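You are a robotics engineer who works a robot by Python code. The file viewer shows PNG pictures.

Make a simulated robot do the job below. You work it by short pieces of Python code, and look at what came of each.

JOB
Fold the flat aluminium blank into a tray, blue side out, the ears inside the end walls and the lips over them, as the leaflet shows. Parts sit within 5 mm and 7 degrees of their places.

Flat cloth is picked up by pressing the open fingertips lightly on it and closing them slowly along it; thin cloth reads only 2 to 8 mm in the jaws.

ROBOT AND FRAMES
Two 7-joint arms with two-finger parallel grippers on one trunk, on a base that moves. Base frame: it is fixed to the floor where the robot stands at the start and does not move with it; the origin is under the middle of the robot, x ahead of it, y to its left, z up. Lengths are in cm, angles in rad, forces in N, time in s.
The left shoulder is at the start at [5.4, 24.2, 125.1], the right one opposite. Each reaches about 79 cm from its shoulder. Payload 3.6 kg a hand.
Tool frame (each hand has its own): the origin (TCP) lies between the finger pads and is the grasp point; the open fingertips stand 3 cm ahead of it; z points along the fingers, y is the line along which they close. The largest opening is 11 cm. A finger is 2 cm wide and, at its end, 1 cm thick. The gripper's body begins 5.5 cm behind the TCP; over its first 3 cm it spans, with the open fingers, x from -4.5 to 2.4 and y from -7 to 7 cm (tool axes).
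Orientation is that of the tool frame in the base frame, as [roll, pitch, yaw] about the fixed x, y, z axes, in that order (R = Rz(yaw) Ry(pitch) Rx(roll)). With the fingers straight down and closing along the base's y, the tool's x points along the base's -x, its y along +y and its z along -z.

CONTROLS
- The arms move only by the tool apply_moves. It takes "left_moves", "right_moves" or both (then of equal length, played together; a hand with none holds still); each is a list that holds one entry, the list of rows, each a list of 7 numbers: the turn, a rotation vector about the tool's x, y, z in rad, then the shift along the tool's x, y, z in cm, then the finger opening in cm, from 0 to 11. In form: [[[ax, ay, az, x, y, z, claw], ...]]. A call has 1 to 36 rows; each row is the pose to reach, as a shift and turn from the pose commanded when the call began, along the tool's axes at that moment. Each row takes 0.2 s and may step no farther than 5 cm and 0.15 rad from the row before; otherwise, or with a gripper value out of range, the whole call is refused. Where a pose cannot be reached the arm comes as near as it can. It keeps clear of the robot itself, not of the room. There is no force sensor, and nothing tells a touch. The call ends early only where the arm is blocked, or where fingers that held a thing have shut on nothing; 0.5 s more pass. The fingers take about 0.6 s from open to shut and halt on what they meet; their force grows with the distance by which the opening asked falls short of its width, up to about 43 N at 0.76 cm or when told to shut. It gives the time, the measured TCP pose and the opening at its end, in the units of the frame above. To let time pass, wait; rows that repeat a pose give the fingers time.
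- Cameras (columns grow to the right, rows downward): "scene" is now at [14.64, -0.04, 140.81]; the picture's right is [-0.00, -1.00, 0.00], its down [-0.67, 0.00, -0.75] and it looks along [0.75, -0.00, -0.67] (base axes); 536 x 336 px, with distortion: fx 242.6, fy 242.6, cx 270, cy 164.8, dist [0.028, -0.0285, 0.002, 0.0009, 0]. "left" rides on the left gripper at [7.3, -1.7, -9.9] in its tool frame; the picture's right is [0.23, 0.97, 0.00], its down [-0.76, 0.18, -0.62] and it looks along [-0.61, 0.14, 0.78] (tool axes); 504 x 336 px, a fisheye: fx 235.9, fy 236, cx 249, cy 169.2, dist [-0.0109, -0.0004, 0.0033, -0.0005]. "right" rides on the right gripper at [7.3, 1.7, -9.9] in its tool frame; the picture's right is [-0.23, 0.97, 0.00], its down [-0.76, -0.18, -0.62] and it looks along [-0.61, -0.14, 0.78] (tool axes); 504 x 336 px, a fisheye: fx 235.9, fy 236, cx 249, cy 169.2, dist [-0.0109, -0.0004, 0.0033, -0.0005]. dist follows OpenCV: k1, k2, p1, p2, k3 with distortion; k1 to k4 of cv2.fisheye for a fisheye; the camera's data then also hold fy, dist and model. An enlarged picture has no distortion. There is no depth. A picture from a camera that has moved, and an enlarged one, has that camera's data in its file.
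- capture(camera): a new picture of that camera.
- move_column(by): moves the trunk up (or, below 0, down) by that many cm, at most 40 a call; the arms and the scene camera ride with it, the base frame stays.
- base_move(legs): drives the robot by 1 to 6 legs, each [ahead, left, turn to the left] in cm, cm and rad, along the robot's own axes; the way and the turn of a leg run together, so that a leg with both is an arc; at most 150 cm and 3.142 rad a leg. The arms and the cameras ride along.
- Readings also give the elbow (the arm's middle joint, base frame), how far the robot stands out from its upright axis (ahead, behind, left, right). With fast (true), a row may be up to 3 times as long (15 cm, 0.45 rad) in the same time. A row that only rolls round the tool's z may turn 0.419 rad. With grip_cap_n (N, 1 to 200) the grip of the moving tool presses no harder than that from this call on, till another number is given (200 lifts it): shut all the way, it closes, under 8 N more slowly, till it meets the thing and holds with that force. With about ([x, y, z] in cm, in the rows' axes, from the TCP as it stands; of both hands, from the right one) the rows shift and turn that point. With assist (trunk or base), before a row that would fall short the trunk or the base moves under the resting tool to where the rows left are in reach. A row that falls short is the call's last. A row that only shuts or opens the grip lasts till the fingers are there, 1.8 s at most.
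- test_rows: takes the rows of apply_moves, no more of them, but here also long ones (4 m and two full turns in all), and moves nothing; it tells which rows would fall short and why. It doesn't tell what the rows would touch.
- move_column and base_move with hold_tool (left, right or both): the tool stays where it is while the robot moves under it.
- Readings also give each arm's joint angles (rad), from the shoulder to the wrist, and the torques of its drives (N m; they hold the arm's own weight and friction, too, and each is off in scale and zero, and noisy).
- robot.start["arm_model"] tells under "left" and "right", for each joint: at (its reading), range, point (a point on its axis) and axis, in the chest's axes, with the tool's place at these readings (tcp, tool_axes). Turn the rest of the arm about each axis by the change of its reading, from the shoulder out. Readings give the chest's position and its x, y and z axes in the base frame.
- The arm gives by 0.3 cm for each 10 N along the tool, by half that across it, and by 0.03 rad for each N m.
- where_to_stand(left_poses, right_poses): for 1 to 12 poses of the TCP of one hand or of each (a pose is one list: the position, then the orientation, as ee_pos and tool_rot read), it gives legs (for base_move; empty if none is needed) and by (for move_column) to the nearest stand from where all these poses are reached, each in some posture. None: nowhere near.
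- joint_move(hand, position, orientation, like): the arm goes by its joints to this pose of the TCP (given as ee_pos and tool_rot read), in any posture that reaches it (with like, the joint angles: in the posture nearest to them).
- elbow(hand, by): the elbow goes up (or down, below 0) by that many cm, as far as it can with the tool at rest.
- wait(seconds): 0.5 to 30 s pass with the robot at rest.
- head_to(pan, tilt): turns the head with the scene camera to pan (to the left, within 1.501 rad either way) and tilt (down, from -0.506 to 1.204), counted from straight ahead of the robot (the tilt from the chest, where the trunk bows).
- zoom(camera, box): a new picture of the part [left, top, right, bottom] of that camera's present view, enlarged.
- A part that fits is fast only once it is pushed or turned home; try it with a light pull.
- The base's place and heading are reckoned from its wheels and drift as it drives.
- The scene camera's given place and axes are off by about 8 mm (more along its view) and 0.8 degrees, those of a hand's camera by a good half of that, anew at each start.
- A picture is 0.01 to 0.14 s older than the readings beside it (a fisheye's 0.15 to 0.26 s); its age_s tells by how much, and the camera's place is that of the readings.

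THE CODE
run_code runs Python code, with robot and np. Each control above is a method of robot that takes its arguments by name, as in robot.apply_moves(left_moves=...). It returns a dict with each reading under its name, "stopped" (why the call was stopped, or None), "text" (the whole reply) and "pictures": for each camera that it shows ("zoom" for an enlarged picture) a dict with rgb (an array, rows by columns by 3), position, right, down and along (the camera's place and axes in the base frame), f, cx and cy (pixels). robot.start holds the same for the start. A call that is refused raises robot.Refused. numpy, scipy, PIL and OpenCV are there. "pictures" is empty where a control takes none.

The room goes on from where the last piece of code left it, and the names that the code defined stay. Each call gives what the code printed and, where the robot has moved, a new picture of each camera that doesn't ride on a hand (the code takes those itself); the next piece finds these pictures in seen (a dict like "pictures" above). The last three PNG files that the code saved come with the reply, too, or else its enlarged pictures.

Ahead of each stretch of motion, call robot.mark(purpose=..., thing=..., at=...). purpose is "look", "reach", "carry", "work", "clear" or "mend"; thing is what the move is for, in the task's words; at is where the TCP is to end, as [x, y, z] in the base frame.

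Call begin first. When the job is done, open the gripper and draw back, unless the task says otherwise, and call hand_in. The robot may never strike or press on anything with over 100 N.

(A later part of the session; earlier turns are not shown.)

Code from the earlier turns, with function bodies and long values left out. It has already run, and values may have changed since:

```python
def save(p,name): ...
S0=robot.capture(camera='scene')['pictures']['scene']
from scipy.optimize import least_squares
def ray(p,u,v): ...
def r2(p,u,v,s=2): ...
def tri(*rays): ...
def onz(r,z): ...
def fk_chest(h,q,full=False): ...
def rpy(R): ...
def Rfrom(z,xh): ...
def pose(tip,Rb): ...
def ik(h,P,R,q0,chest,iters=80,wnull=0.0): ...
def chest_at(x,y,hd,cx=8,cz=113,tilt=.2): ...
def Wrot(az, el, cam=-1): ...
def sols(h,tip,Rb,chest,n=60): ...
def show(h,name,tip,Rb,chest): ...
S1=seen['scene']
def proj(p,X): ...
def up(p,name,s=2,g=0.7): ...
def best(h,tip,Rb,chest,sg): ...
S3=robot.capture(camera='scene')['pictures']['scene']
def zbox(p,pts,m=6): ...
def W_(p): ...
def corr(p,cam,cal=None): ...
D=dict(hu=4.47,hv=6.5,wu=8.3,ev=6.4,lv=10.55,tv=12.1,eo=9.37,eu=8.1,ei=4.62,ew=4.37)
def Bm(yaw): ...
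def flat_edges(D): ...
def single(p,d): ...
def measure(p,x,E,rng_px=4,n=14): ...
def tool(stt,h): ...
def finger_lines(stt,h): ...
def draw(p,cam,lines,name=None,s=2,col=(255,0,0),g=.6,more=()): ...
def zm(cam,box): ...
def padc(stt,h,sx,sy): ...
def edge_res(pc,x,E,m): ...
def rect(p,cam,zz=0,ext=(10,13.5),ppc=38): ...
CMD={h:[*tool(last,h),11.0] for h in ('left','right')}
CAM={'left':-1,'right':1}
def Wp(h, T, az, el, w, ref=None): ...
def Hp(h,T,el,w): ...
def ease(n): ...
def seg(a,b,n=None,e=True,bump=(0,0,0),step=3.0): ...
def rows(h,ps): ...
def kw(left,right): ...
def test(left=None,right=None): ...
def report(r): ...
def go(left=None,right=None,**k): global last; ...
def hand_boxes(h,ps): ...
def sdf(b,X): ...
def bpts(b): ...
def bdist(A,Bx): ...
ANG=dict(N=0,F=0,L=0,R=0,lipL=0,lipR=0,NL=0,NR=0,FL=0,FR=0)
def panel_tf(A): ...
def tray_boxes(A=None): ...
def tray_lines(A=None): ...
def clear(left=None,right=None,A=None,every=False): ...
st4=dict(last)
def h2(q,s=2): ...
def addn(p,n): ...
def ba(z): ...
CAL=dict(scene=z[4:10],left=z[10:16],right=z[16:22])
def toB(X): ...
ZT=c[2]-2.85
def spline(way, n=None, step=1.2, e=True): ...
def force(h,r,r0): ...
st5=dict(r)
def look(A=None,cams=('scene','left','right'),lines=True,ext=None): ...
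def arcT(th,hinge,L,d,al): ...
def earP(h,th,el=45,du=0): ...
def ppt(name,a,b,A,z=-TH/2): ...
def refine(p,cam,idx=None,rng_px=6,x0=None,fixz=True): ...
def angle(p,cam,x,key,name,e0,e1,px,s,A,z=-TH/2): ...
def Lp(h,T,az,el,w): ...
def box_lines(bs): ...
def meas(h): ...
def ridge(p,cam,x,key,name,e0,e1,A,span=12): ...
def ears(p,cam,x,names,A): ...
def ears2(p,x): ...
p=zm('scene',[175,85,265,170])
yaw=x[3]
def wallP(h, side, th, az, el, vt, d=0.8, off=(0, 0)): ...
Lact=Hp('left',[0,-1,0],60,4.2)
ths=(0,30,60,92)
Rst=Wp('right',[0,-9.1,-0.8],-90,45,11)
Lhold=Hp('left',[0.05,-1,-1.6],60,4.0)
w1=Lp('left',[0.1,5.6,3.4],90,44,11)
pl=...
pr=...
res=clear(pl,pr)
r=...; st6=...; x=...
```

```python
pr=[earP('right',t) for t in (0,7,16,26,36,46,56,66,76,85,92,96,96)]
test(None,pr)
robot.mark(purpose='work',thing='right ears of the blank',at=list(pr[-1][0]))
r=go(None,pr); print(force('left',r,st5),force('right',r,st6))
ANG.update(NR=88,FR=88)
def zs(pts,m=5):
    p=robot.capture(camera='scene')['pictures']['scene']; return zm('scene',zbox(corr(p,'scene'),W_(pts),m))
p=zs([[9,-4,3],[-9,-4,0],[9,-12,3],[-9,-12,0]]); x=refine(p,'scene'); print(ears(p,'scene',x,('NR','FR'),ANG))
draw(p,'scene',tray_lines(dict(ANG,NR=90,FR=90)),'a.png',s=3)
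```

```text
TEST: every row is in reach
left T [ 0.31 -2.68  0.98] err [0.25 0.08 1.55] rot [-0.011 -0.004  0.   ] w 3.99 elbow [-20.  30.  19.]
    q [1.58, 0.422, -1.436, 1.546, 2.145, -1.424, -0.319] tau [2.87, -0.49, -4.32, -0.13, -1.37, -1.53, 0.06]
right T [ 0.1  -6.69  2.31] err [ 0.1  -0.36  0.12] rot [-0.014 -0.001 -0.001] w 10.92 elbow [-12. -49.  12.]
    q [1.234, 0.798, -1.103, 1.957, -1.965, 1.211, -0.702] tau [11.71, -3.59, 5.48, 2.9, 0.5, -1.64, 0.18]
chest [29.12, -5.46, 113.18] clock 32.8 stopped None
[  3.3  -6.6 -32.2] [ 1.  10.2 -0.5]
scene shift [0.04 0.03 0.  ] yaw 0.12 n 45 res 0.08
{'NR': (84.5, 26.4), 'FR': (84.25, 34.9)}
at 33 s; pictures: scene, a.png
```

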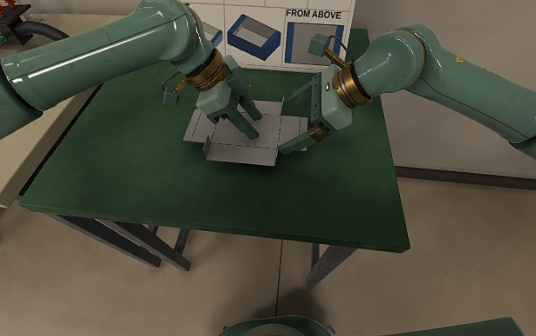

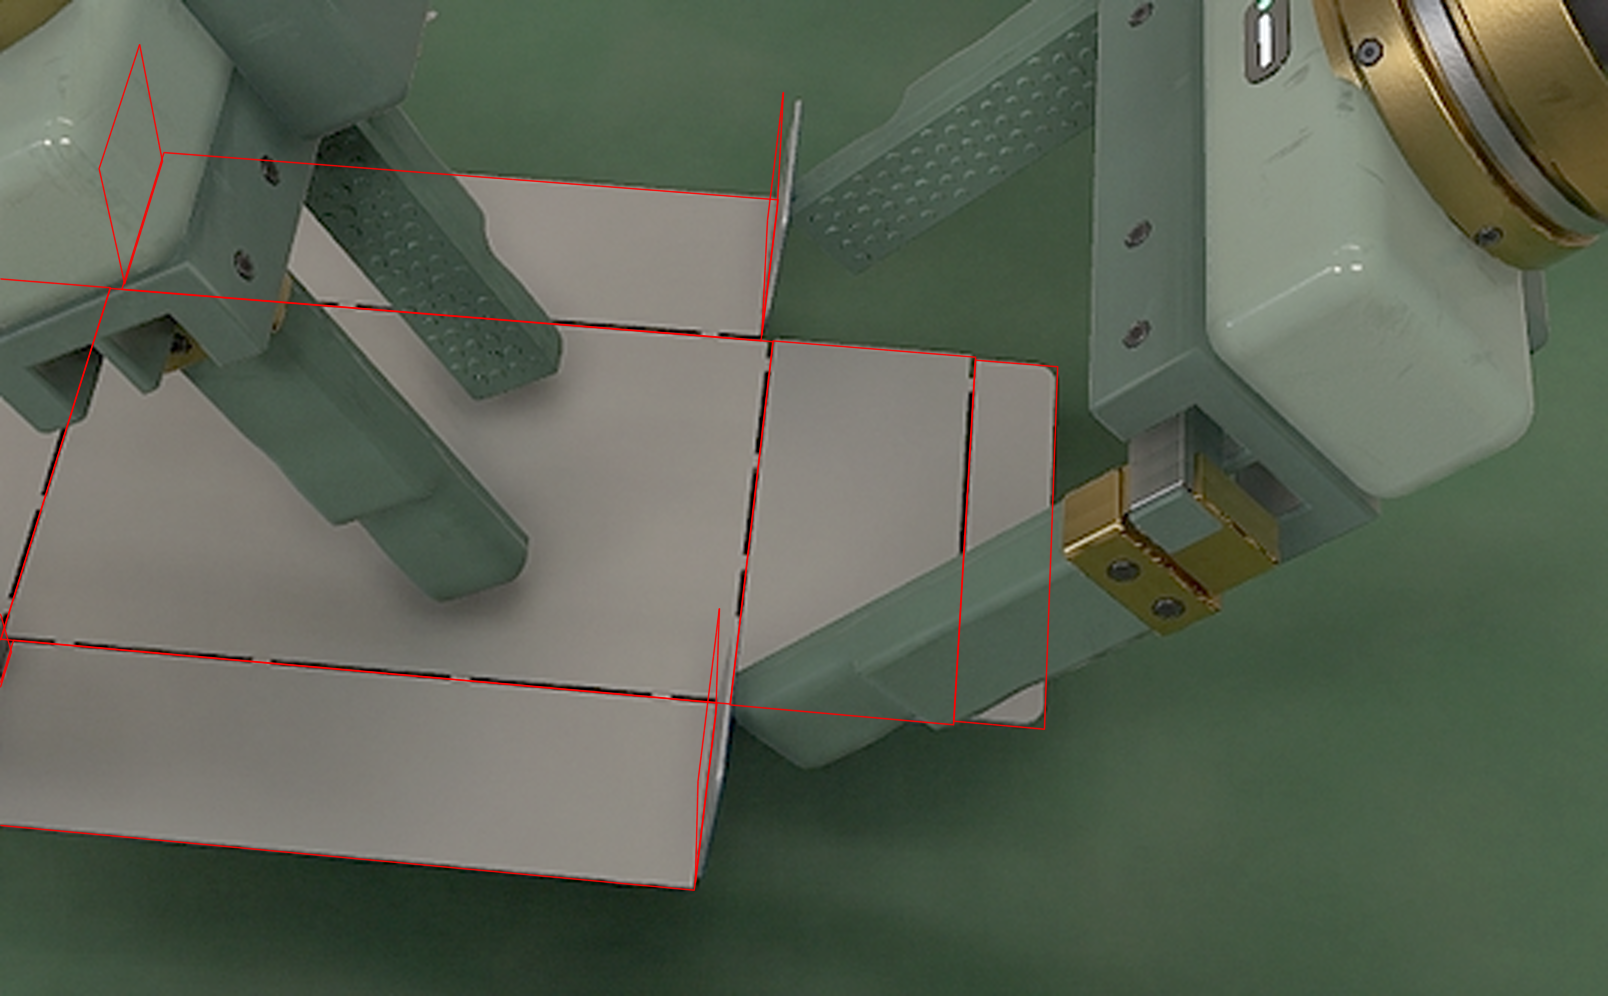

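```python
r=go(None,[earP('right',t) for t in (99.5,102.2,102.2)]); print(force('right',r,st6))
p=zs([[9,-4,3],[-9,-4,0],[9,-12,3],[-9,-12,0]]); x=refine(p,'scene'); print(ears(p,'scene',x,('NR','FR'),ANG))
draw(p,'scene',tray_lines(dict(ANG,NR=90,FR=90)),'a.png',s=2)
```

```text
left T [ 0.32 -2.65  0.97] err [0.26 0.1  1.55] rot [-0.01  -0.004  0.   ] w 3.99 elbow [-20.  30.  19.]
    q [1.58, 0.422, -1.436, 1.546, 2.145, -1.424, -0.319] tau [2.98, -0.54, -4.41, 0.09, -1.32, -1.46, 0.06]
right T [ 0.09 -6.41  2.2 ] err [ 0.08 -0.33  0.03] rot [-0.011 -0.001 -0.002] w 10.92 elbow [-11. -48.  13.]
    q [1.234, 0.791, -1.105, 1.953, -1.97, 1.21, -0.698] tau [12.81, -4.74, 5.16, 2.81, 0.41, -1.57, 0.28]
chest [29.11, -5.46, 113.18] clock 33.7 stopped None
[ 1.1 11.  -0.9]
scene shift [0.04 0.05 0.  ] yaw 0.09 n 40 res 0.09
{'NR': (89.0, 28.2), 'FR': (88.75, 36.9)}
at 34 s; pictures: scene, a.png
```

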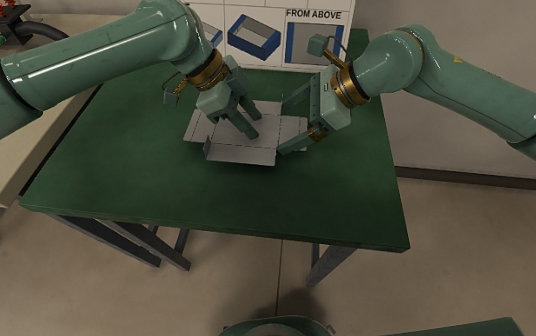

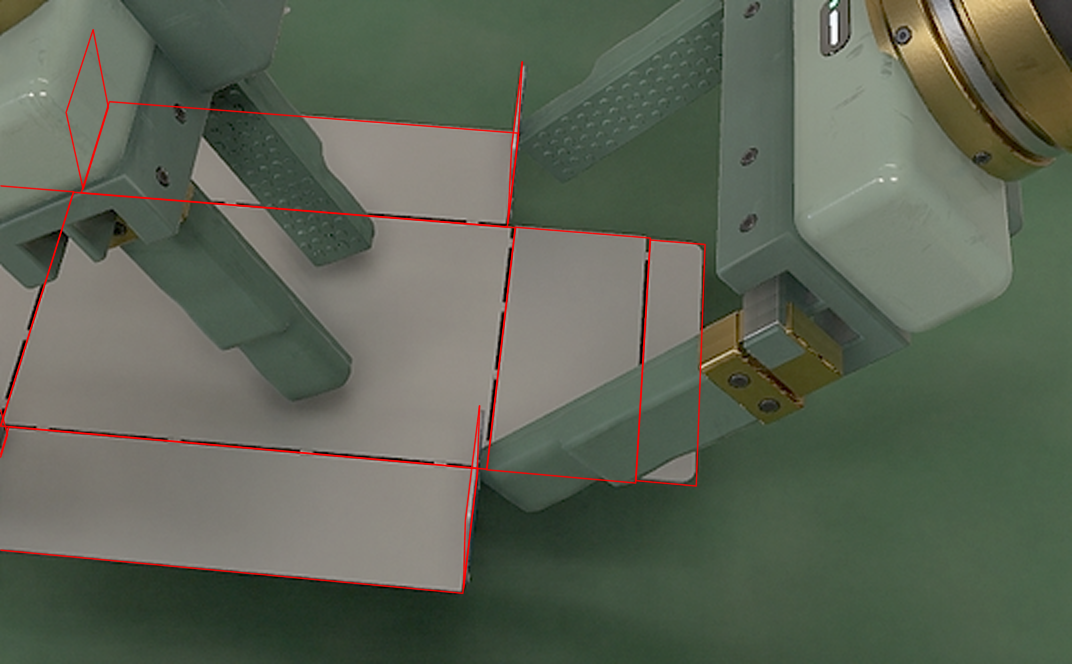

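```python
ANG.update(NR=89,FR=88.8); c=x[:3].copy(); yaw=x[3]; B=Bm(yaw)
cS0=corr(S0,'scene'); cS3=corr(S3,'scene')
bl=toB(onz(ray(cS3,186,63),ZT)); br=toB(onz(ray(cS3,343,75),ZT)); print(bl,br)
print(toB(onz(r2(cS0,486,254),ZT)),toB(onz(r2(cS0,695,278),ZT)))
def onv(r,v):
    o,d=toB(r[0]),r[1]@B; return o+d*(v-o[1])/d[1]
tr=onv(r2(cS0,722,112),br[1]); tl=onv(r2(cS0,499,98),bl[1]); print(tl,tr)
print(toB(tri(r2(cS0,722,112),ray(corr(S1,'scene'),375.5,20))[0]),toB(tri(r2(cS0,499,98),ray(corr(S1,'scene'),246,4))[0]))
```

```text
[23.896 20.963 -2.851] [ 23.356 -21.181  -2.851]
[23.495 21.339 -2.851] [ 23.575 -20.98   -2.851]
[37.85  20.963 23.593] [ 42.189 -21.181  22.319]
[ 38.775 -20.809  23.314] [18.765 15.258 29.277]
at 34 s; pictures: none, as the robot has not moved
```

```python
e_=np.array([15,0,26.25]); Ll=np.linalg.norm(e_); e_/=Ll
LEAF=[('leaf',W_(np.array([23.5,0,-2.85])+e_*Ll/2),B@np.array([np.cross([0,1,0],e_),[0,1,0],e_]).T,np.array([.2,21.2,Ll/2]))]
AZ,EL,VT=-52,40,-1.5
def cornerP(h,side,T,az,el,w=0):
    R=Wrot(az,el,CAM[h]); sy=-np.sign(R[0,1]*side); return Wp(h,T,az,el,w,ref=[CAM[h],sy,3.])
Fst=wallP('right',1,0,AZ,EL,VT,off=(0.3,-0.05))
way=[CMD['right'],Wp('right',[0,-7.3,2.8],-90,45,11),Wp('right',[2,-7.4,5.2],-80,44,7),cornerP('right',1,[6.8,-5,5.4],-62,41,0),cornerP('right',1,[9.5,-2.6,3.0],AZ,EL),cornerP('right',1,[9.2,-1.8,0.0],AZ,EL),Fst]
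pr=spline(way,18)
test(None,pr); res=clear([meas('left')],pr,every=True); print(min(bdist(hand_boxes('right',q),LEAF) for q in pr))
test(None,pr+[wallP('right',1,t,AZ,EL,VT) for t in range(0,101,10)])
```

```text
TEST: right hand would fall short: row 14, 15, 16, 17 (row 14: the arm is stretched; short by 1.1 cm and 0.0 rad; another posture of the arm reaches the last pose; with assist the robot looks for a place from which the rows are in reach)
0 ((4.93, 'tip', 'tip'), (-0.06, 'tip', 'base'), (0.26, 'tip', 'NR'), (2.79, 'tip'))
1 ((5.45, 'tip', 'tip'), (-0.06, 'tip', 'base'), (0.7, 'tip', 'FR'), (2.79, 'tip'))
2 ((5.67, 'tip', 'tip'), (-0.06, 'tip', 'base'), (0.89, 'tip', 'FR'), (2.79, 'tip'))
3 ((5.93, 'tip', 'tip'), (-0.06, 'tip', 'base'), (1.37, 'tip', 'FR'), (2.79, 'tip'))
4 ((6.04, 'fing', 'tip'), (-0.06, 'tip', 'base'), (1.56, 'tip', 'FR'), (2.79, 'tip'))
5 ((5.91, 'fing', 'tip'), (-0.06, 'tip', 'base'), (1.37, 'tip', 'FR'), (2.79, 'tip'))
6 ((5.68, 'fing', 'tip'), (-0.06, 'tip', 'base'), (1.07, 'tip', 'FR'), (2.79, 'tip'))
7 ((5.45, 'fing', 'tip'), (-0.06, 'tip', 'base'), (0.94, 'tip', 'FR'), (2.79, 'tip'))
8 ((5.2, 'fing', 'tip'), (-0.06, 'tip', 'base'), (0.95, 'tip', 'FR'), (2.79, 'tip'))
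9 ((5.23, 'fing', 'tip'), (-0.06, 'tip', 'base'), (1.04, 'tip', 'FR'), (2.79, 'tip'))
10 ((5.38, 'fing', 'tip'), (-0.06, 'tip', 'base'), (1.41, 'tip', 'FR'), (2.79, 'tip'))
11 ((5.68, 'fing', 'tip'), (-0.06, 'tip', 'base'), (2.45, 'tip', 'FR'), (2.79, 'tip'))
12 ((5.9, 'fing', 'tip'), (-0.06, 'tip', 'base'), (2.45, 'tip', 'F'), (2.79, 'tip'))
13 ((5.93, 'fing', 'tip'), (-0.06, 'tip', 'base'), (1.9, 'tip', 'F'), (2.79, 'tip'))
14 ((6.11, 'fing', 'tip'), (-0.06, 'tip', 'base'), (1.29, 'tip', 'F'), (2.41, 'tip'))
15 ((5.98, 'tip', 'tip'), (-0.06, 'tip', 'base'), (0.77, 'tip', 'F'), (1.48, 'tip'))
16 ((5.65, 'tip', 'tip'), (-0.06, 'tip', 'base'), (0.5, 'tip', 'F'), (0.89, 'tip'))
17 ((5.12, 'tip', 'tip'), (-0.06, 'tip', 'base'), (0.27, 'tip', 'F'), (0.5, 'tip'))
hand-hand (4.93, 'tip', 'tip') row 0
left-tray (-0.06, 'tip', 'base') row 0
right-tray (0.26, 'tip', 'NR') row 0
table (0.5, 'tip') row 17
(2.79, 'wrist', 'leaf')
TEST: right hand would fall short: row 14, 15, 16, 17 (row 14: the arm is stretched; short by 1.1 cm and 0.0 rad; another posture of the arm reaches the last pose; with assist the robot looks for a place from which the rows are in reach)
at 34 s; pictures: scene
```

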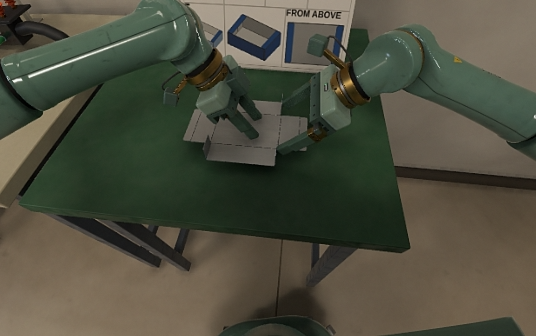

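```python
AZ,EL,VT=-60,36,-1.5; DD_=0.72
Fst=wallP('right',1,0,AZ,EL,VT,d=DD_,off=(0.35,-0.05))
way=[CMD['right'],Wp('right',[0,-7.3,2.8],-90,45,11),Wp('right',[2,-7.5,5.3],-83,43,6),cornerP('right',1,[6.6,-5.2,5.6],-68,39,0),cornerP('right',1,[9.0,-2.6,3.0],AZ-3,EL),cornerP('right',1,[9.0,-1.8,0.0],AZ-2,EL),Fst]
pr=spline(way,18)
test(None,pr); res=clear([meas('left')],pr,every=True); print(min(bdist(hand_boxes('right',q),LEAF) for q in pr))
fold=[wallP('right',1,t,AZ,EL,VT,d=DD_) for t in range(0,101,10)]
test(None,pr+fold)
for t,q in zip(range(0,101,10),fold):
    tb=tray_boxes(dict(ANG,F=t)); hb=hand_boxes('right',q)
    print(t,bdist(hb,[b for b in tb if b[0]!='F']),bdist([b for b in hb if b[0]!='tip'],[b for b in tb if b[0]=='F']),bdist(hb,hand_boxes('left',meas('left'))),bdist(hand_boxes('left',meas('left')),[b for b in tb if b[0]!='base']))
```

```text
TEST: every row is in reach
0 ((4.91, 'tip', 'tip'), (-0.06, 'tip', 'base'), (0.24, 'tip', 'NR'), (2.79, 'tip'))
1 ((5.45, 'tip', 'tip'), (-0.06, 'tip', 'base'), (0.7, 'tip', 'FR'), (2.79, 'tip'))
2 ((5.7, 'tip', 'tip'), (-0.06, 'tip', 'base'), (0.95, 'tip', 'FR'), (2.79, 'tip'))
3 ((6.02, 'tip', 'tip'), (-0.06, 'tip', 'base'), (1.56, 'tip', 'FR'), (2.79, 'tip'))
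4 ((6.25, 'tip', 'tip'), (-0.06, 'tip', 'base'), (1.9, 'tip', 'FR'), (2.79, 'tip'))
5 ((6.19, 'fing', 'tip'), (-0.06, 'tip', 'base'), (1.77, 'tip', 'FR'), (2.79, 'tip'))
6 ((5.95, 'fing', 'tip'), (-0.06, 'tip', 'base'), (1.45, 'tip', 'FR'), (2.79, 'tip'))
7 ((5.65, 'fing', 'tip'), (-0.06, 'tip', 'base'), (1.14, 'tip', 'FR'), (2.79, 'tip'))
8 ((5.37, 'fing', 'tip'), (-0.06, 'tip', 'base'), (1.1, 'tip', 'FR'), (2.79, 'tip'))
9 ((5.32, 'fing', 'tip'), (-0.06, 'tip', 'base'), (1.11, 'tip', 'FR'), (2.79, 'tip'))
10 ((5.26, 'fing', 'tip'), (-0.06, 'tip', 'base'), (1.17, 'tip', 'FR'), (2.79, 'tip'))
11 ((5.3, 'fing', 'tip'), (-0.06, 'tip', 'base'), (1.66, 'tip', 'FR'), (2.79, 'tip'))
12 ((5.42, 'fing', 'tip'), (-0.06, 'tip', 'base'), (1.87, 'fing', 'FR'), (2.79, 'tip'))
13 ((5.45, 'fing', 'tip'), (-0.06, 'tip', 'base'), (1.3, 'tip', 'F'), (2.79, 'tip'))
14 ((5.7, 'fing', 'tip'), (-0.06, 'tip', 'base'), (0.9, 'tip', 'F'), (2.53, 'tip'))
15 ((5.73, 'tip', 'tip'), (-0.06, 'tip', 'base'), (0.6, 'tip', 'F'), (1.59, 'tip'))
16 ((5.64, 'tip', 'tip'), (-0.06, 'tip', 'base'), (0.43, 'tip', 'F'), (0.93, 'tip'))
17 ((5.23, 'tip', 'tip'), (-0.06, 'tip', 'base'), (0.31, 'tip', 'F'), (0.47, 'tip'))
hand-hand (4.91, 'tip', 'tip') row 0
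left-tray (-0.06, 'tip', 'base') row 0
right-tray (0.24, 'tip', 'NR') row 0
table (0.47, 'tip') row 17
(3.44, 'body', 'leaf')
TEST: every row is in reach
0 (1.77, 'fing', 'FR') (0.59, 'fing', 'F') (4.88, 'tip', 'tip') (1.21, 'tip', 'F')
10 (1.78, 'fing', 'FR') (0.61, 'fing', 'F') (4.76, 'tip', 'tip') (1.2, 'tip', 'F')
20 (1.78, 'fing', 'FR') (0.63, 'fing', 'F') (4.58, 'tip', 'tip') (1.19, 'tip', 'F')
30 (1.78, 'fing', 'FR') (0.63, 'fing', 'F') (4.27, 'tip', 'fing') (1.18, 'tip', 'F')
40 (1.78, 'fing', 'FR') (0.63, 'fing', 'F') (3.7, 'tip', 'fing') (1.17, 'tip', 'F')
50 (1.77, 'fing', 'FR') (0.63, 'fing', 'F') (3.1, 'tip', 'fing') (1.16, 'tip', 'F')
60 (1.79, 'fing', 'FR') (0.66, 'fing', 'F') (2.51, 'tip', 'fing') (1.16, 'tip', 'F')
70 (1.86, 'fing', 'FR') (0.75, 'fing', 'F') (1.96, 'tip', 'fing') (1.15, 'tip', 'F')
80 (1.94, 'fing', 'FR') (0.86, 'fing', 'F') (1.39, 'tip', 'fing') (1.07, 'fing', 'F')
90 (1.73, 'tip', 'base') (0.97, 'fing', 'F') (0.83, 'tip', 'fing') (0.66, 'fing', 'F')
100 (1.56, 'tip', 'base') (1.09, 'fing', 'F') (0.38, 'tip', 'fing') (-0.03, 'fing', 'F')
at 34 s; pictures: scene
```

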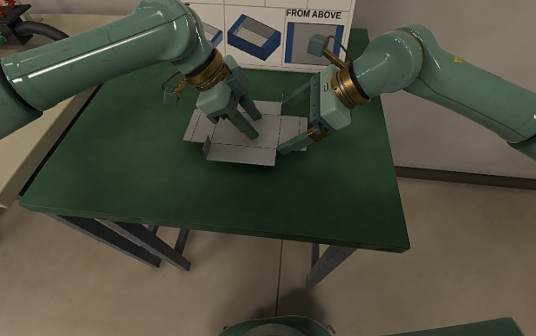

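```python
robot.mark(purpose='reach',thing='far side wall',at=list(Fst[0]))
r=go(None,pr); st7=dict(r)
V=look(cams=('scene','right','left'),ext=[[3,-8,0],[12,-8,3],[3,7,0],[12,7,3]])
x=refine(V['scene'],'scene'); print(ears(V['scene'],'scene',x,('FR',),ANG))
```

```text
left T [ 0.27 -2.73  0.99] err [0.25 0.08 1.55] rot [-0.015 -0.005  0.002] w 3.99 elbow [-20.  30.  18.]
    q [1.578, 0.422, -1.436, 1.546, 2.145, -1.421, -0.319] tau [2.96, 0.83, -4.68, -0.37, -1.59, -2.0, 0.07]
right T [ 9.18 -0.97 -0.84] err [-0.11  0.03 -0.07] rot [ 0.    -0.005  0.003] w 0.03 elbow [ -6. -31.  15.]
    q [1.452, 0.229, -1.234, 0.672, -1.555, 1.738, -2.124] tau [16.27, -2.11, 3.03, 2.1, 0.52, 0.0, 0.24]
chest [28.99, -5.27, 113.28] clock 38.2 stopped None
scene shift [-0.02 -0.04  0.  ] yaw 0.05 n 31 res 0.07
{'FR': (89.05, 39.1)}
at 38 s; pictures: scene, a.png, b.png, c.png
```

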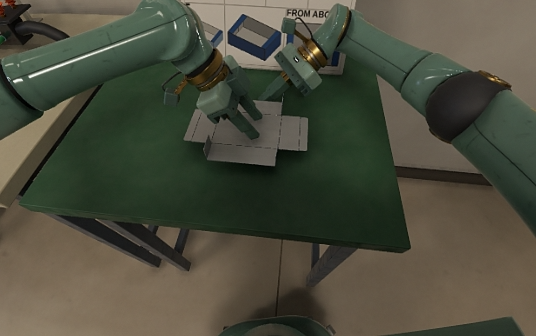

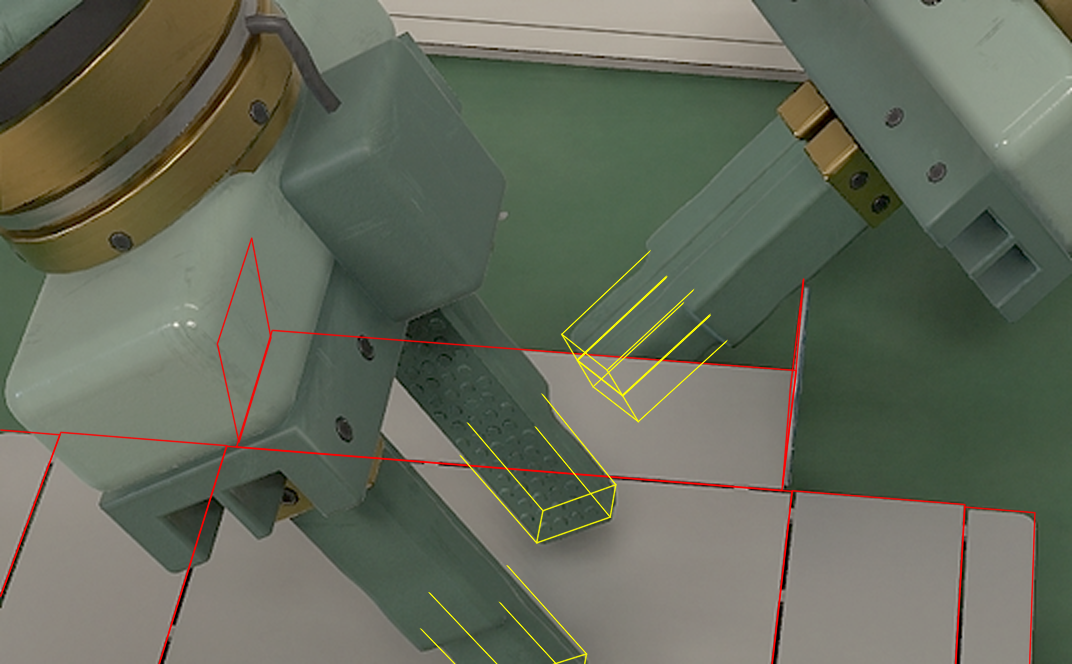

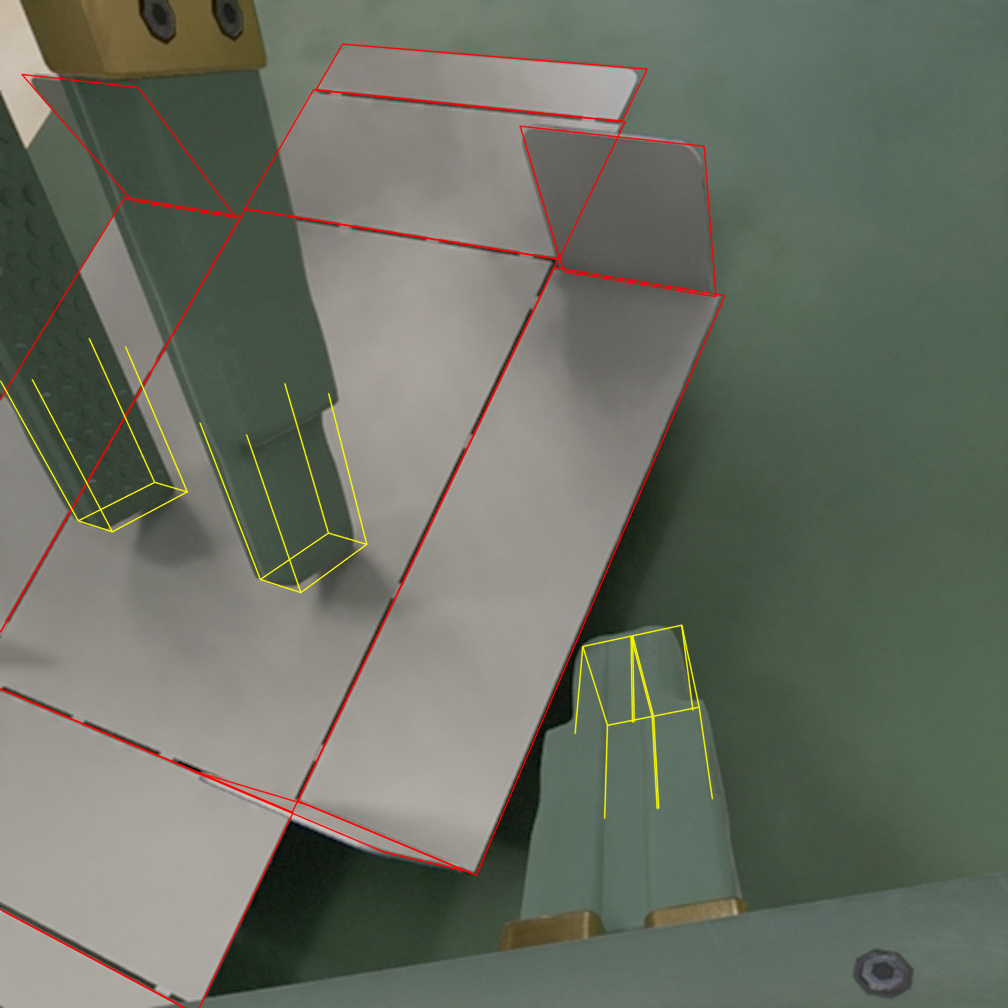

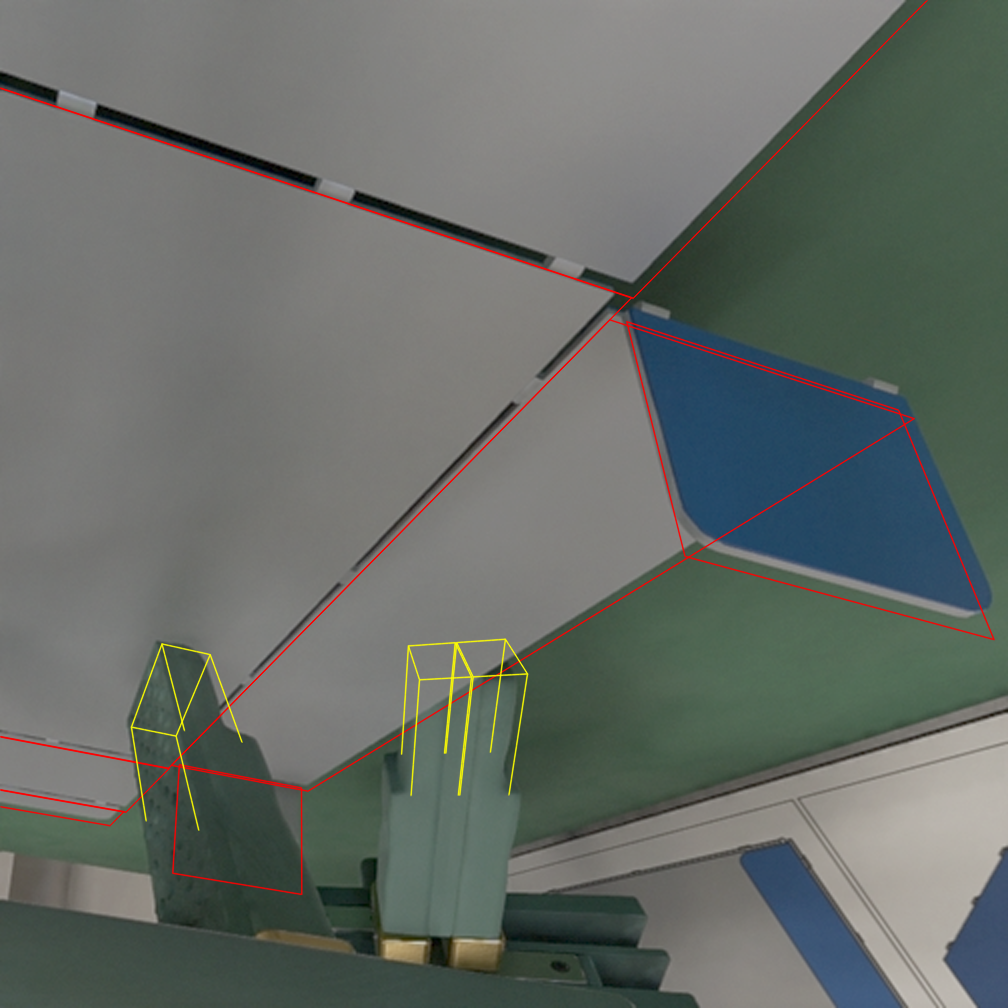

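```python
def WP(t,d=1.0,off=(0,0)): return wallP('right',1,t,AZ,EL,VT,d=d,off=off)
pr=[WP(0,.72,(0.05,0)),WP(0,.72,(-.25,0.05)),WP(4,.8,(-.4,0)),WP(10,.9,(-.4,0)),WP(18,1,(-.35,0)),WP(26,1,(-.3,0)),WP(34,1,(-.25,0)),WP(40,1,(-.2,0))]
test(None,pr)
robot.mark(purpose='work',thing='far side wall',at=list(WP(97)[0]))
r=go(None,pr); print(force('left',r,st5),force('right',r,st7))
V=look(dict(ANG,F=36),cams=('scene','right'),ext=[[-3,-8,0],[12,-8,3],[-3,7,0],[12,7,3]])
x=refine(V['scene'],'scene',idx=(11,12,13,1,2))
```

```text
TEST: every row is in reach
left T [ 0.21 -2.77  0.98] err [0.21 0.05 1.54] rot [-0.016 -0.002 -0.004] w 3.99 elbow [-20.  30.  18.]
    q [1.578, 0.421, -1.435, 1.546, 2.15, -1.424, -0.325] tau [3.26, 0.98, -4.36, -2.28, -2.27, -1.73, 0.14]
right T [ 7.96 -1.11  1.53] err [ 0.25 -0.12 -0.11] rot [-0.001 -0.004 -0.006] w 0.03 elbow [ -7. -34.  15.]
    q [1.447, 0.318, -1.206, 0.89, -1.555, 1.682, -1.962] tau [15.7, -4.45, 3.55, 4.6, 1.32, 1.33, 0.22]
chest [29.03, -5.28, 113.28] clock 40.1 stopped None
[  7.3  -4.8 -33.5] [-6.8 -0.1  2.1]
scene shift [-0.06 -0.06  0.  ] yaw -0.31 n 52 res 0.07
at 40 s; pictures: scene, a.png, b.png
```

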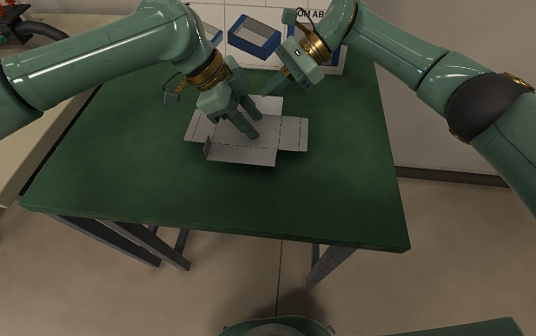

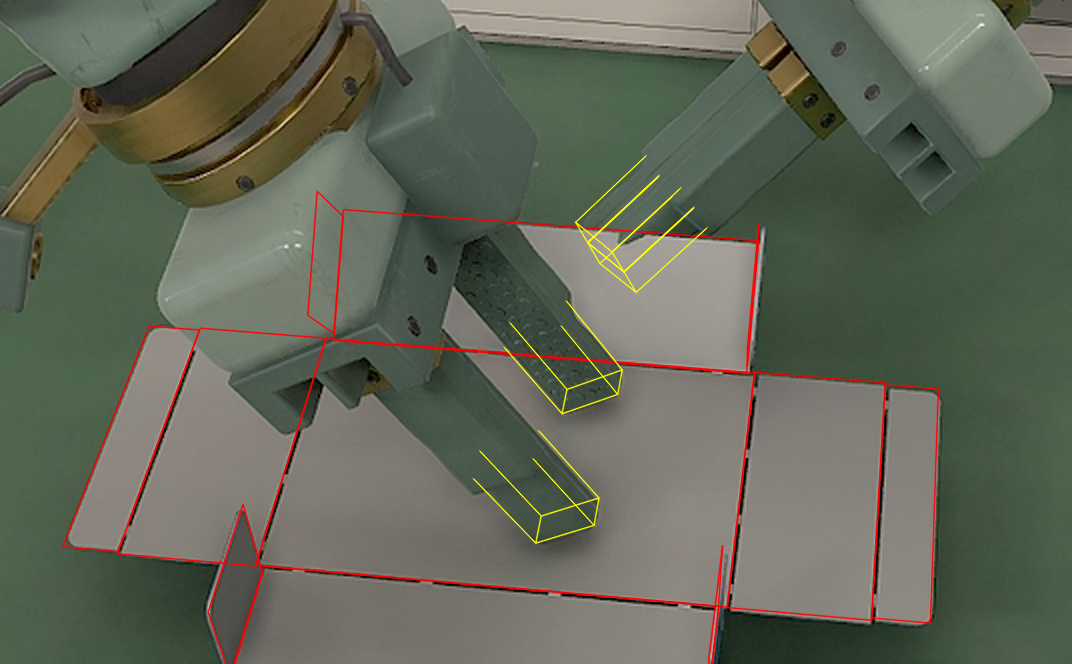

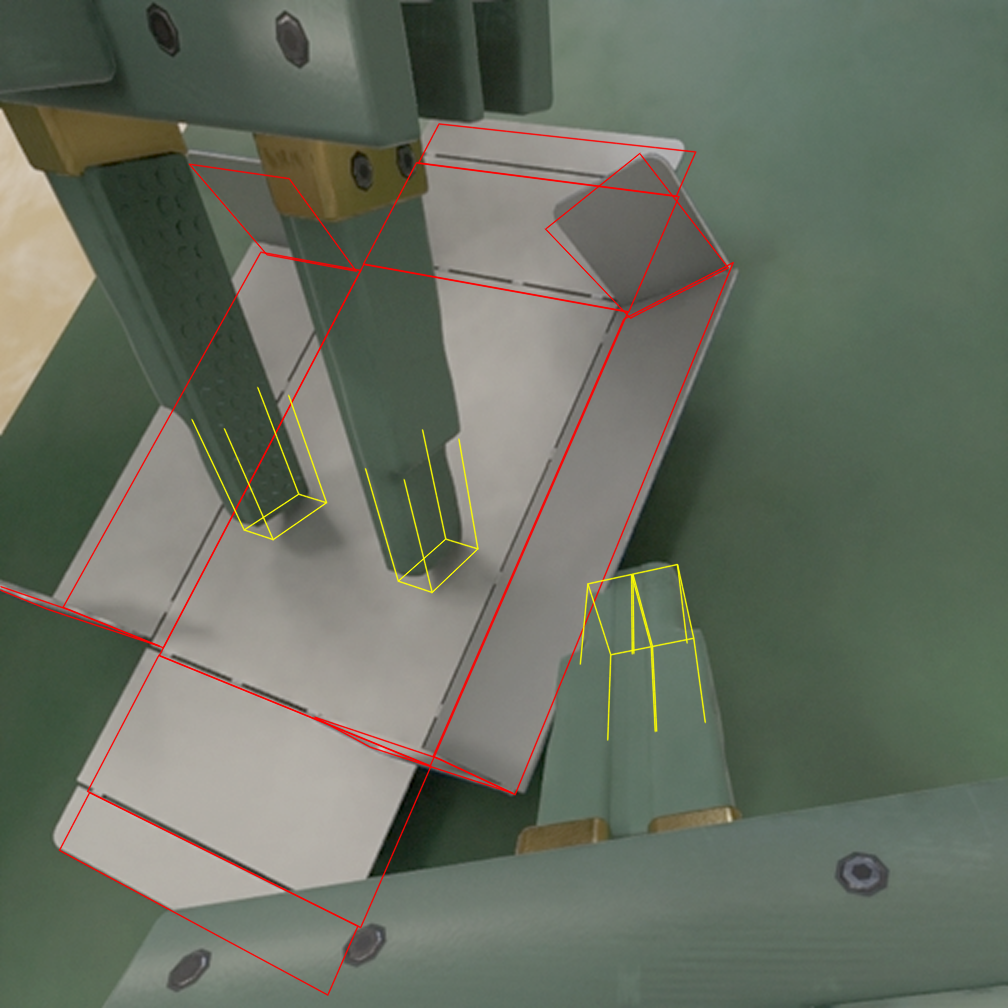

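```python
pr=[WP(t,1,(-.15,0)) for t in (45,52,60,68,76,83,88,90,90)]
test(None,pr)
r=go(None,pr); print(force('left',r,st5),force('right',r,st7))
ANG.update(F=86)
V=look(dict(ANG,F=90),cams=('scene','right','left'),ext=[[-5,-9,0],[8,-9,4],[-5,9,0],[8,9,4]])
x=refine(V['scene'],'scene',idx=(11,12,13,1,2))
```

```text
TEST: every row is in reach
left T [ 0.08 -2.73  0.9 ] err [0.08 0.07 1.47] rot [-0.013 -0.001 -0.003] w 3.99 elbow [-20.  30.  18.]
    q [1.578, 0.421, -1.436, 1.546, 2.15, -1.424, -0.325] tau [3.32, 1.22, -4.23, -1.95, -2.35, -1.69, 0.2]
right T [ 5.52 -1.02  2.98] err [ 0.24 -0.03  0.04] rot [ 0.    -0.005 -0.009] w 0.03 elbow [ -6. -36.  14.]
    q [1.415, 0.396, -1.176, 1.1, -1.555, 1.618, -1.813] tau [12.71, -4.75, 2.41, 3.8, 0.86, 1.1, 0.09]
chest [29.0, -5.29, 113.29] clock 42.0 stopped None
[  7.5  -4.7 -33.4] [-6.8  0.8 -2.1]
scene shift [-0.11 -0.07 -0.  ] yaw -0.29 n 48 res 0.01
at 42 s; pictures: scene, a.png, b.png, c.png
```

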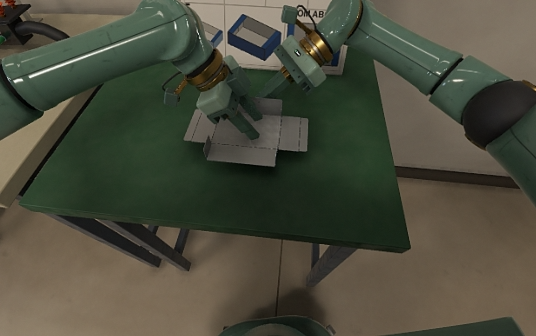

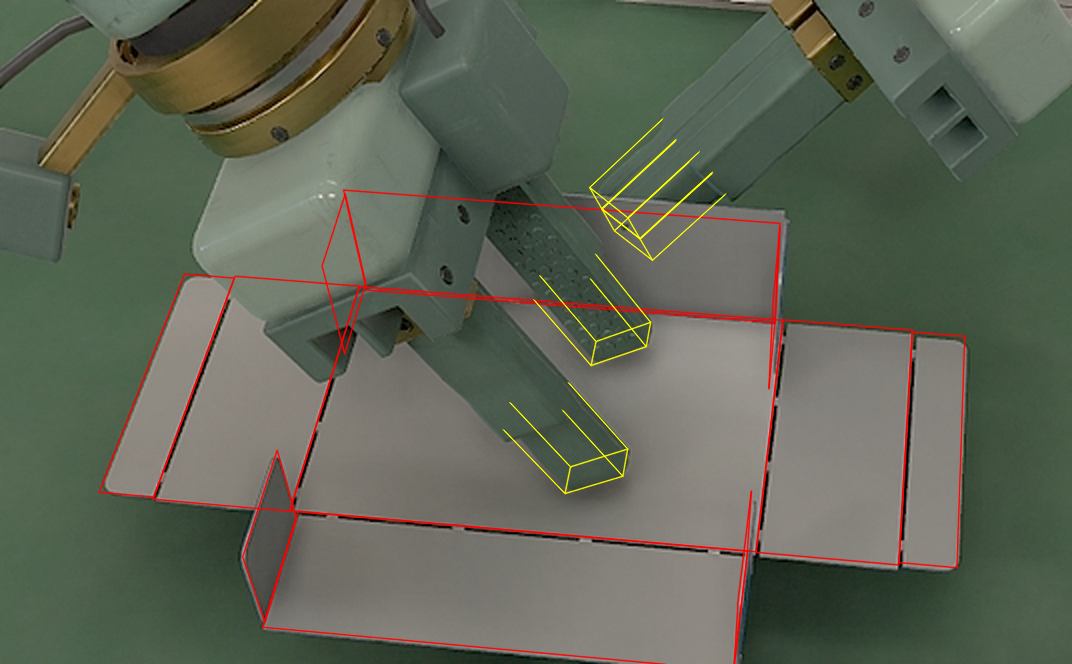

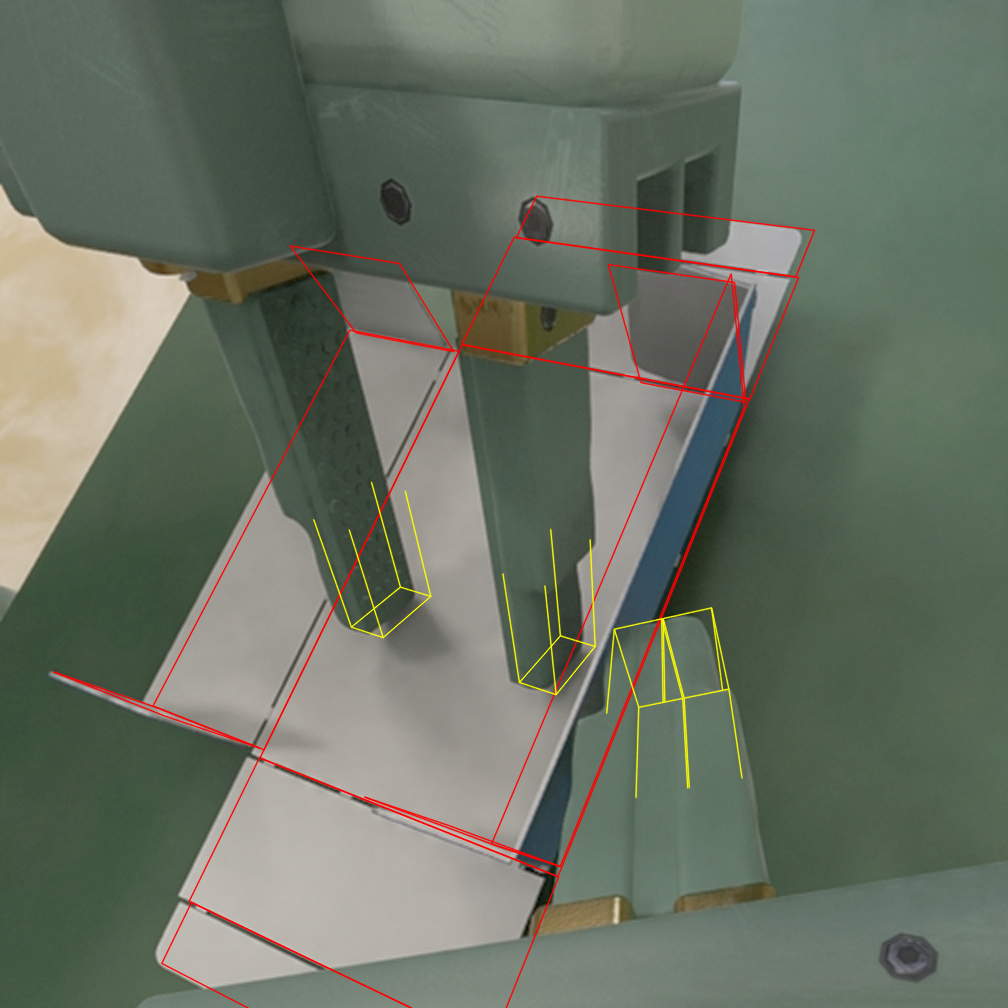

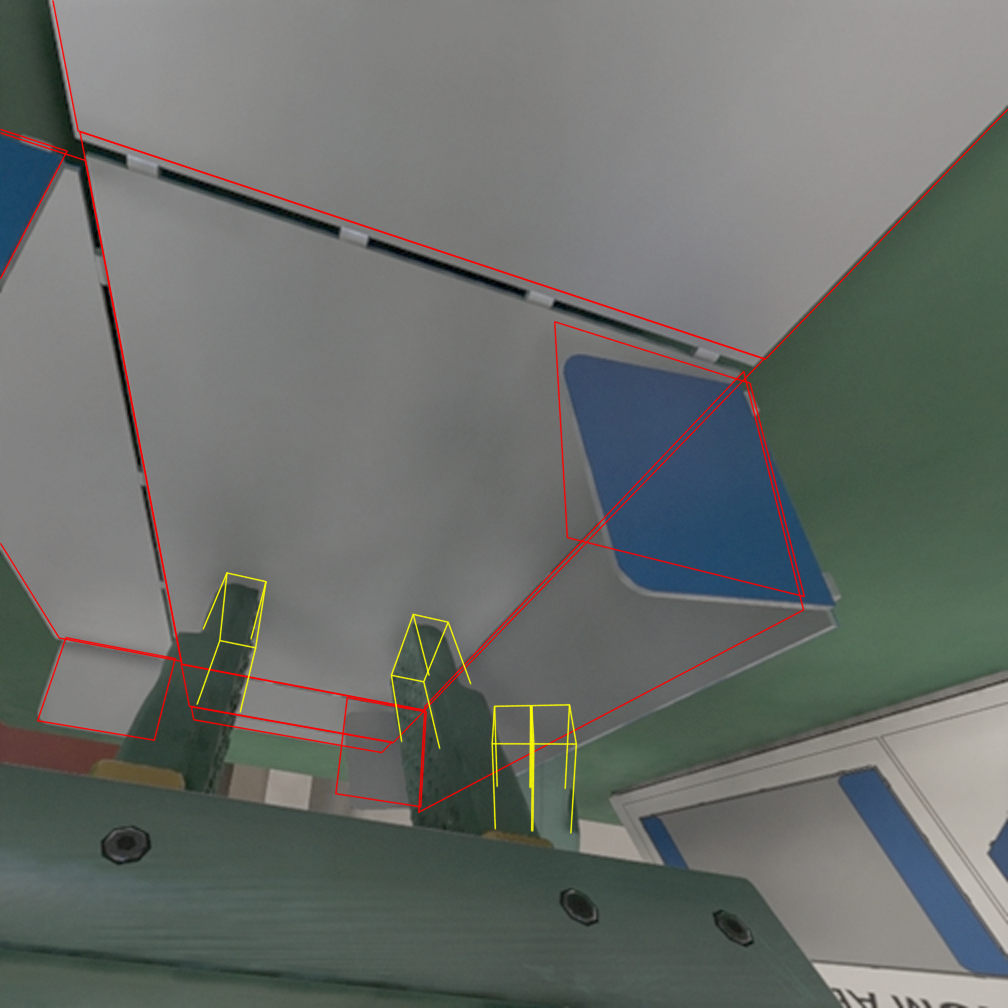

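```python
xl=refine(V['left'],'left',idx=(11,1),rng_px=9); xr=refine(V['right'],'right',idx=(11,12,13,1),rng_px=9)
eF=((D['wu'],-6),(D['wu'],6))
print('left',angle(V['left'],'left',xl,'F','F',*eF,[(828,626),(600,735)],2,ANG),'right',angle(V['right'],'right',xr,'F','F',*eF,[(680,460),(540,790)],2,ANG))
print('ridge',ridge(V['left'],'left',xl,'F','F',(D['wu'],1),(D['wu'],6),ANG),ridge(V['right'],'right',xr,'F','F',*eF,ANG),ridge(V['scene'],'scene',x,'F','F',(D['wu'],-6),(D['wu'],0),ANG))
```

```text
left shift [-0.14 -6.97 -0.  ] yaw -0.38 n 13 res 0.01
right shift [-0.33 -0.08  0.  ] yaw -0.49 n 31 res 0.23
left 81.1 right 78.9
ridge (82.25, 0.2) (79.0, 32.1) (81.75, 12.8)
at 42 s; pictures: none, as the robot has not moved
```

```python
def pnp(p,cam,X,px,s=2):
    pc=corr(p,cam); X=W_(X); px=h2(px,s)
    so=least_squares(lambda n:np.r_[(proj(addn(pc,n),X)-px).ravel()/.6,n/[.2,.2,.2,.005,.005,.005]],np.zeros(6))
    print('pnp',so.x.round(3),np.abs(so.fun[:-6]*.6).max().round(2)); return addn(pc,so.x)
CAL['id']=np.zeros(6)
XB=[[-3.76,D['hv'],0],[-1.26,D['hv'],0],[1.26,D['hv'],0],[3.76,D['hv'],0],[-D['hu'],5.44,0],[-D['hu'],1.81,0],[-D['hu'],-1.81,0]]
pl_=pnp(V['left'],'left',XB,[(142,163),(353,235),(539,297),(706,353),(101,268),(143,478),(161,584)])
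x0=np.r_[c,yaw]
print(angle(pl_,'id',x0,'F','F',*eF,[(828,626),(600,735)],2,ANG),angle(pl_,'id',x0,'F','FL',(D['eu'],7),(D['eu'],9),[(650,595),(820,607)],2,ANG),angle(pl_,'id',x0,'F','FL',(5,D['eo']),(8,D['eo']),[(567,400),(610,550)],2,ANG))
draw(pl_,'id',tray_lines(dict(ANG,F=81)),'a.png')
```

```text
pnp [ 0.068 -0.017 -0.087  0.002  0.004 -0.002] 0.72
81.3 79.2 79.8
at 42 s; pictures: a.png
```

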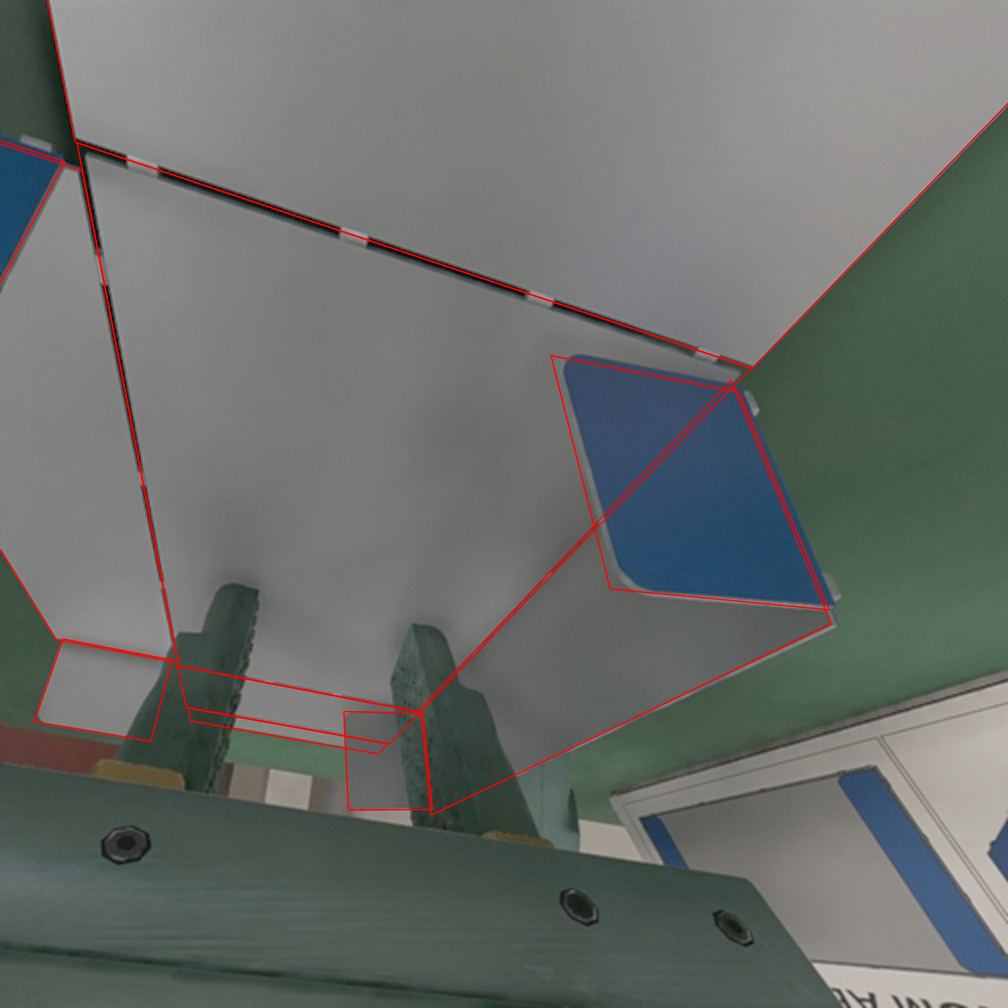

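```python
pr=[WP(t,1,(-.15,0.03)) for t in (94,98,99.3,99.3)]
r=go(None,pr); print(force('left',r,st5),force('right',r,st7))
ANG.update(F=90)
V=look(ANG,cams=('scene','right','left'),ext=[[-5,-9,0],[8,-9,4],[-5,9,0],[8,9,4]],lines=False)
x=refine(V['scene'],'scene',idx=(11,12,13,1,2)); xr=refine(V['right'],'right',idx=(11,12,13,1),rng_px=9)
print('ridge',ridge(V['right'],'right',xr,'F','F',*eF,ANG),ridge(V['scene'],'scene',x,'F','F',(D['wu'],-6),(D['wu'],0),ANG))
```

```text
left T [ 0.06 -2.74  0.9 ] err [0.07 0.07 1.47] rot [-0.014 -0.    -0.005] w 4.01 elbow [-20.  30.  18.]
    q [1.578, 0.421, -1.436, 1.546, 2.15, -1.424, -0.325] tau [3.65, 1.72, -4.24, -1.86, -2.37, -1.65, 0.17]
right T [ 5.18 -1.07  3.12] err [ 0.39 -0.08  0.18] rot [-0.    -0.003 -0.007] w 0.03 elbow [ -7. -37.  14.]
    q [1.407, 0.408, -1.173, 1.134, -1.555, 1.604, -1.789] tau [12.53, -4.25, 2.88, 4.34, 0.83, 0.86, 0.33]
chest [29.0, -5.29, 113.28] clock 42.9 stopped None
[  7.6  -4.4 -32.9] [-5.9  1.4 -2. ]
scene shift [-0.11 -0.08  0.  ] yaw -0.28 n 48 res 0.02
right shift [-0.09  0.02 -0.  ] yaw -0.62 n 26 res 0.44
ridge (90.5, 22.9) (91.0, 19.5)
at 43 s; pictures: scene, a.png, b.png, c.png
```

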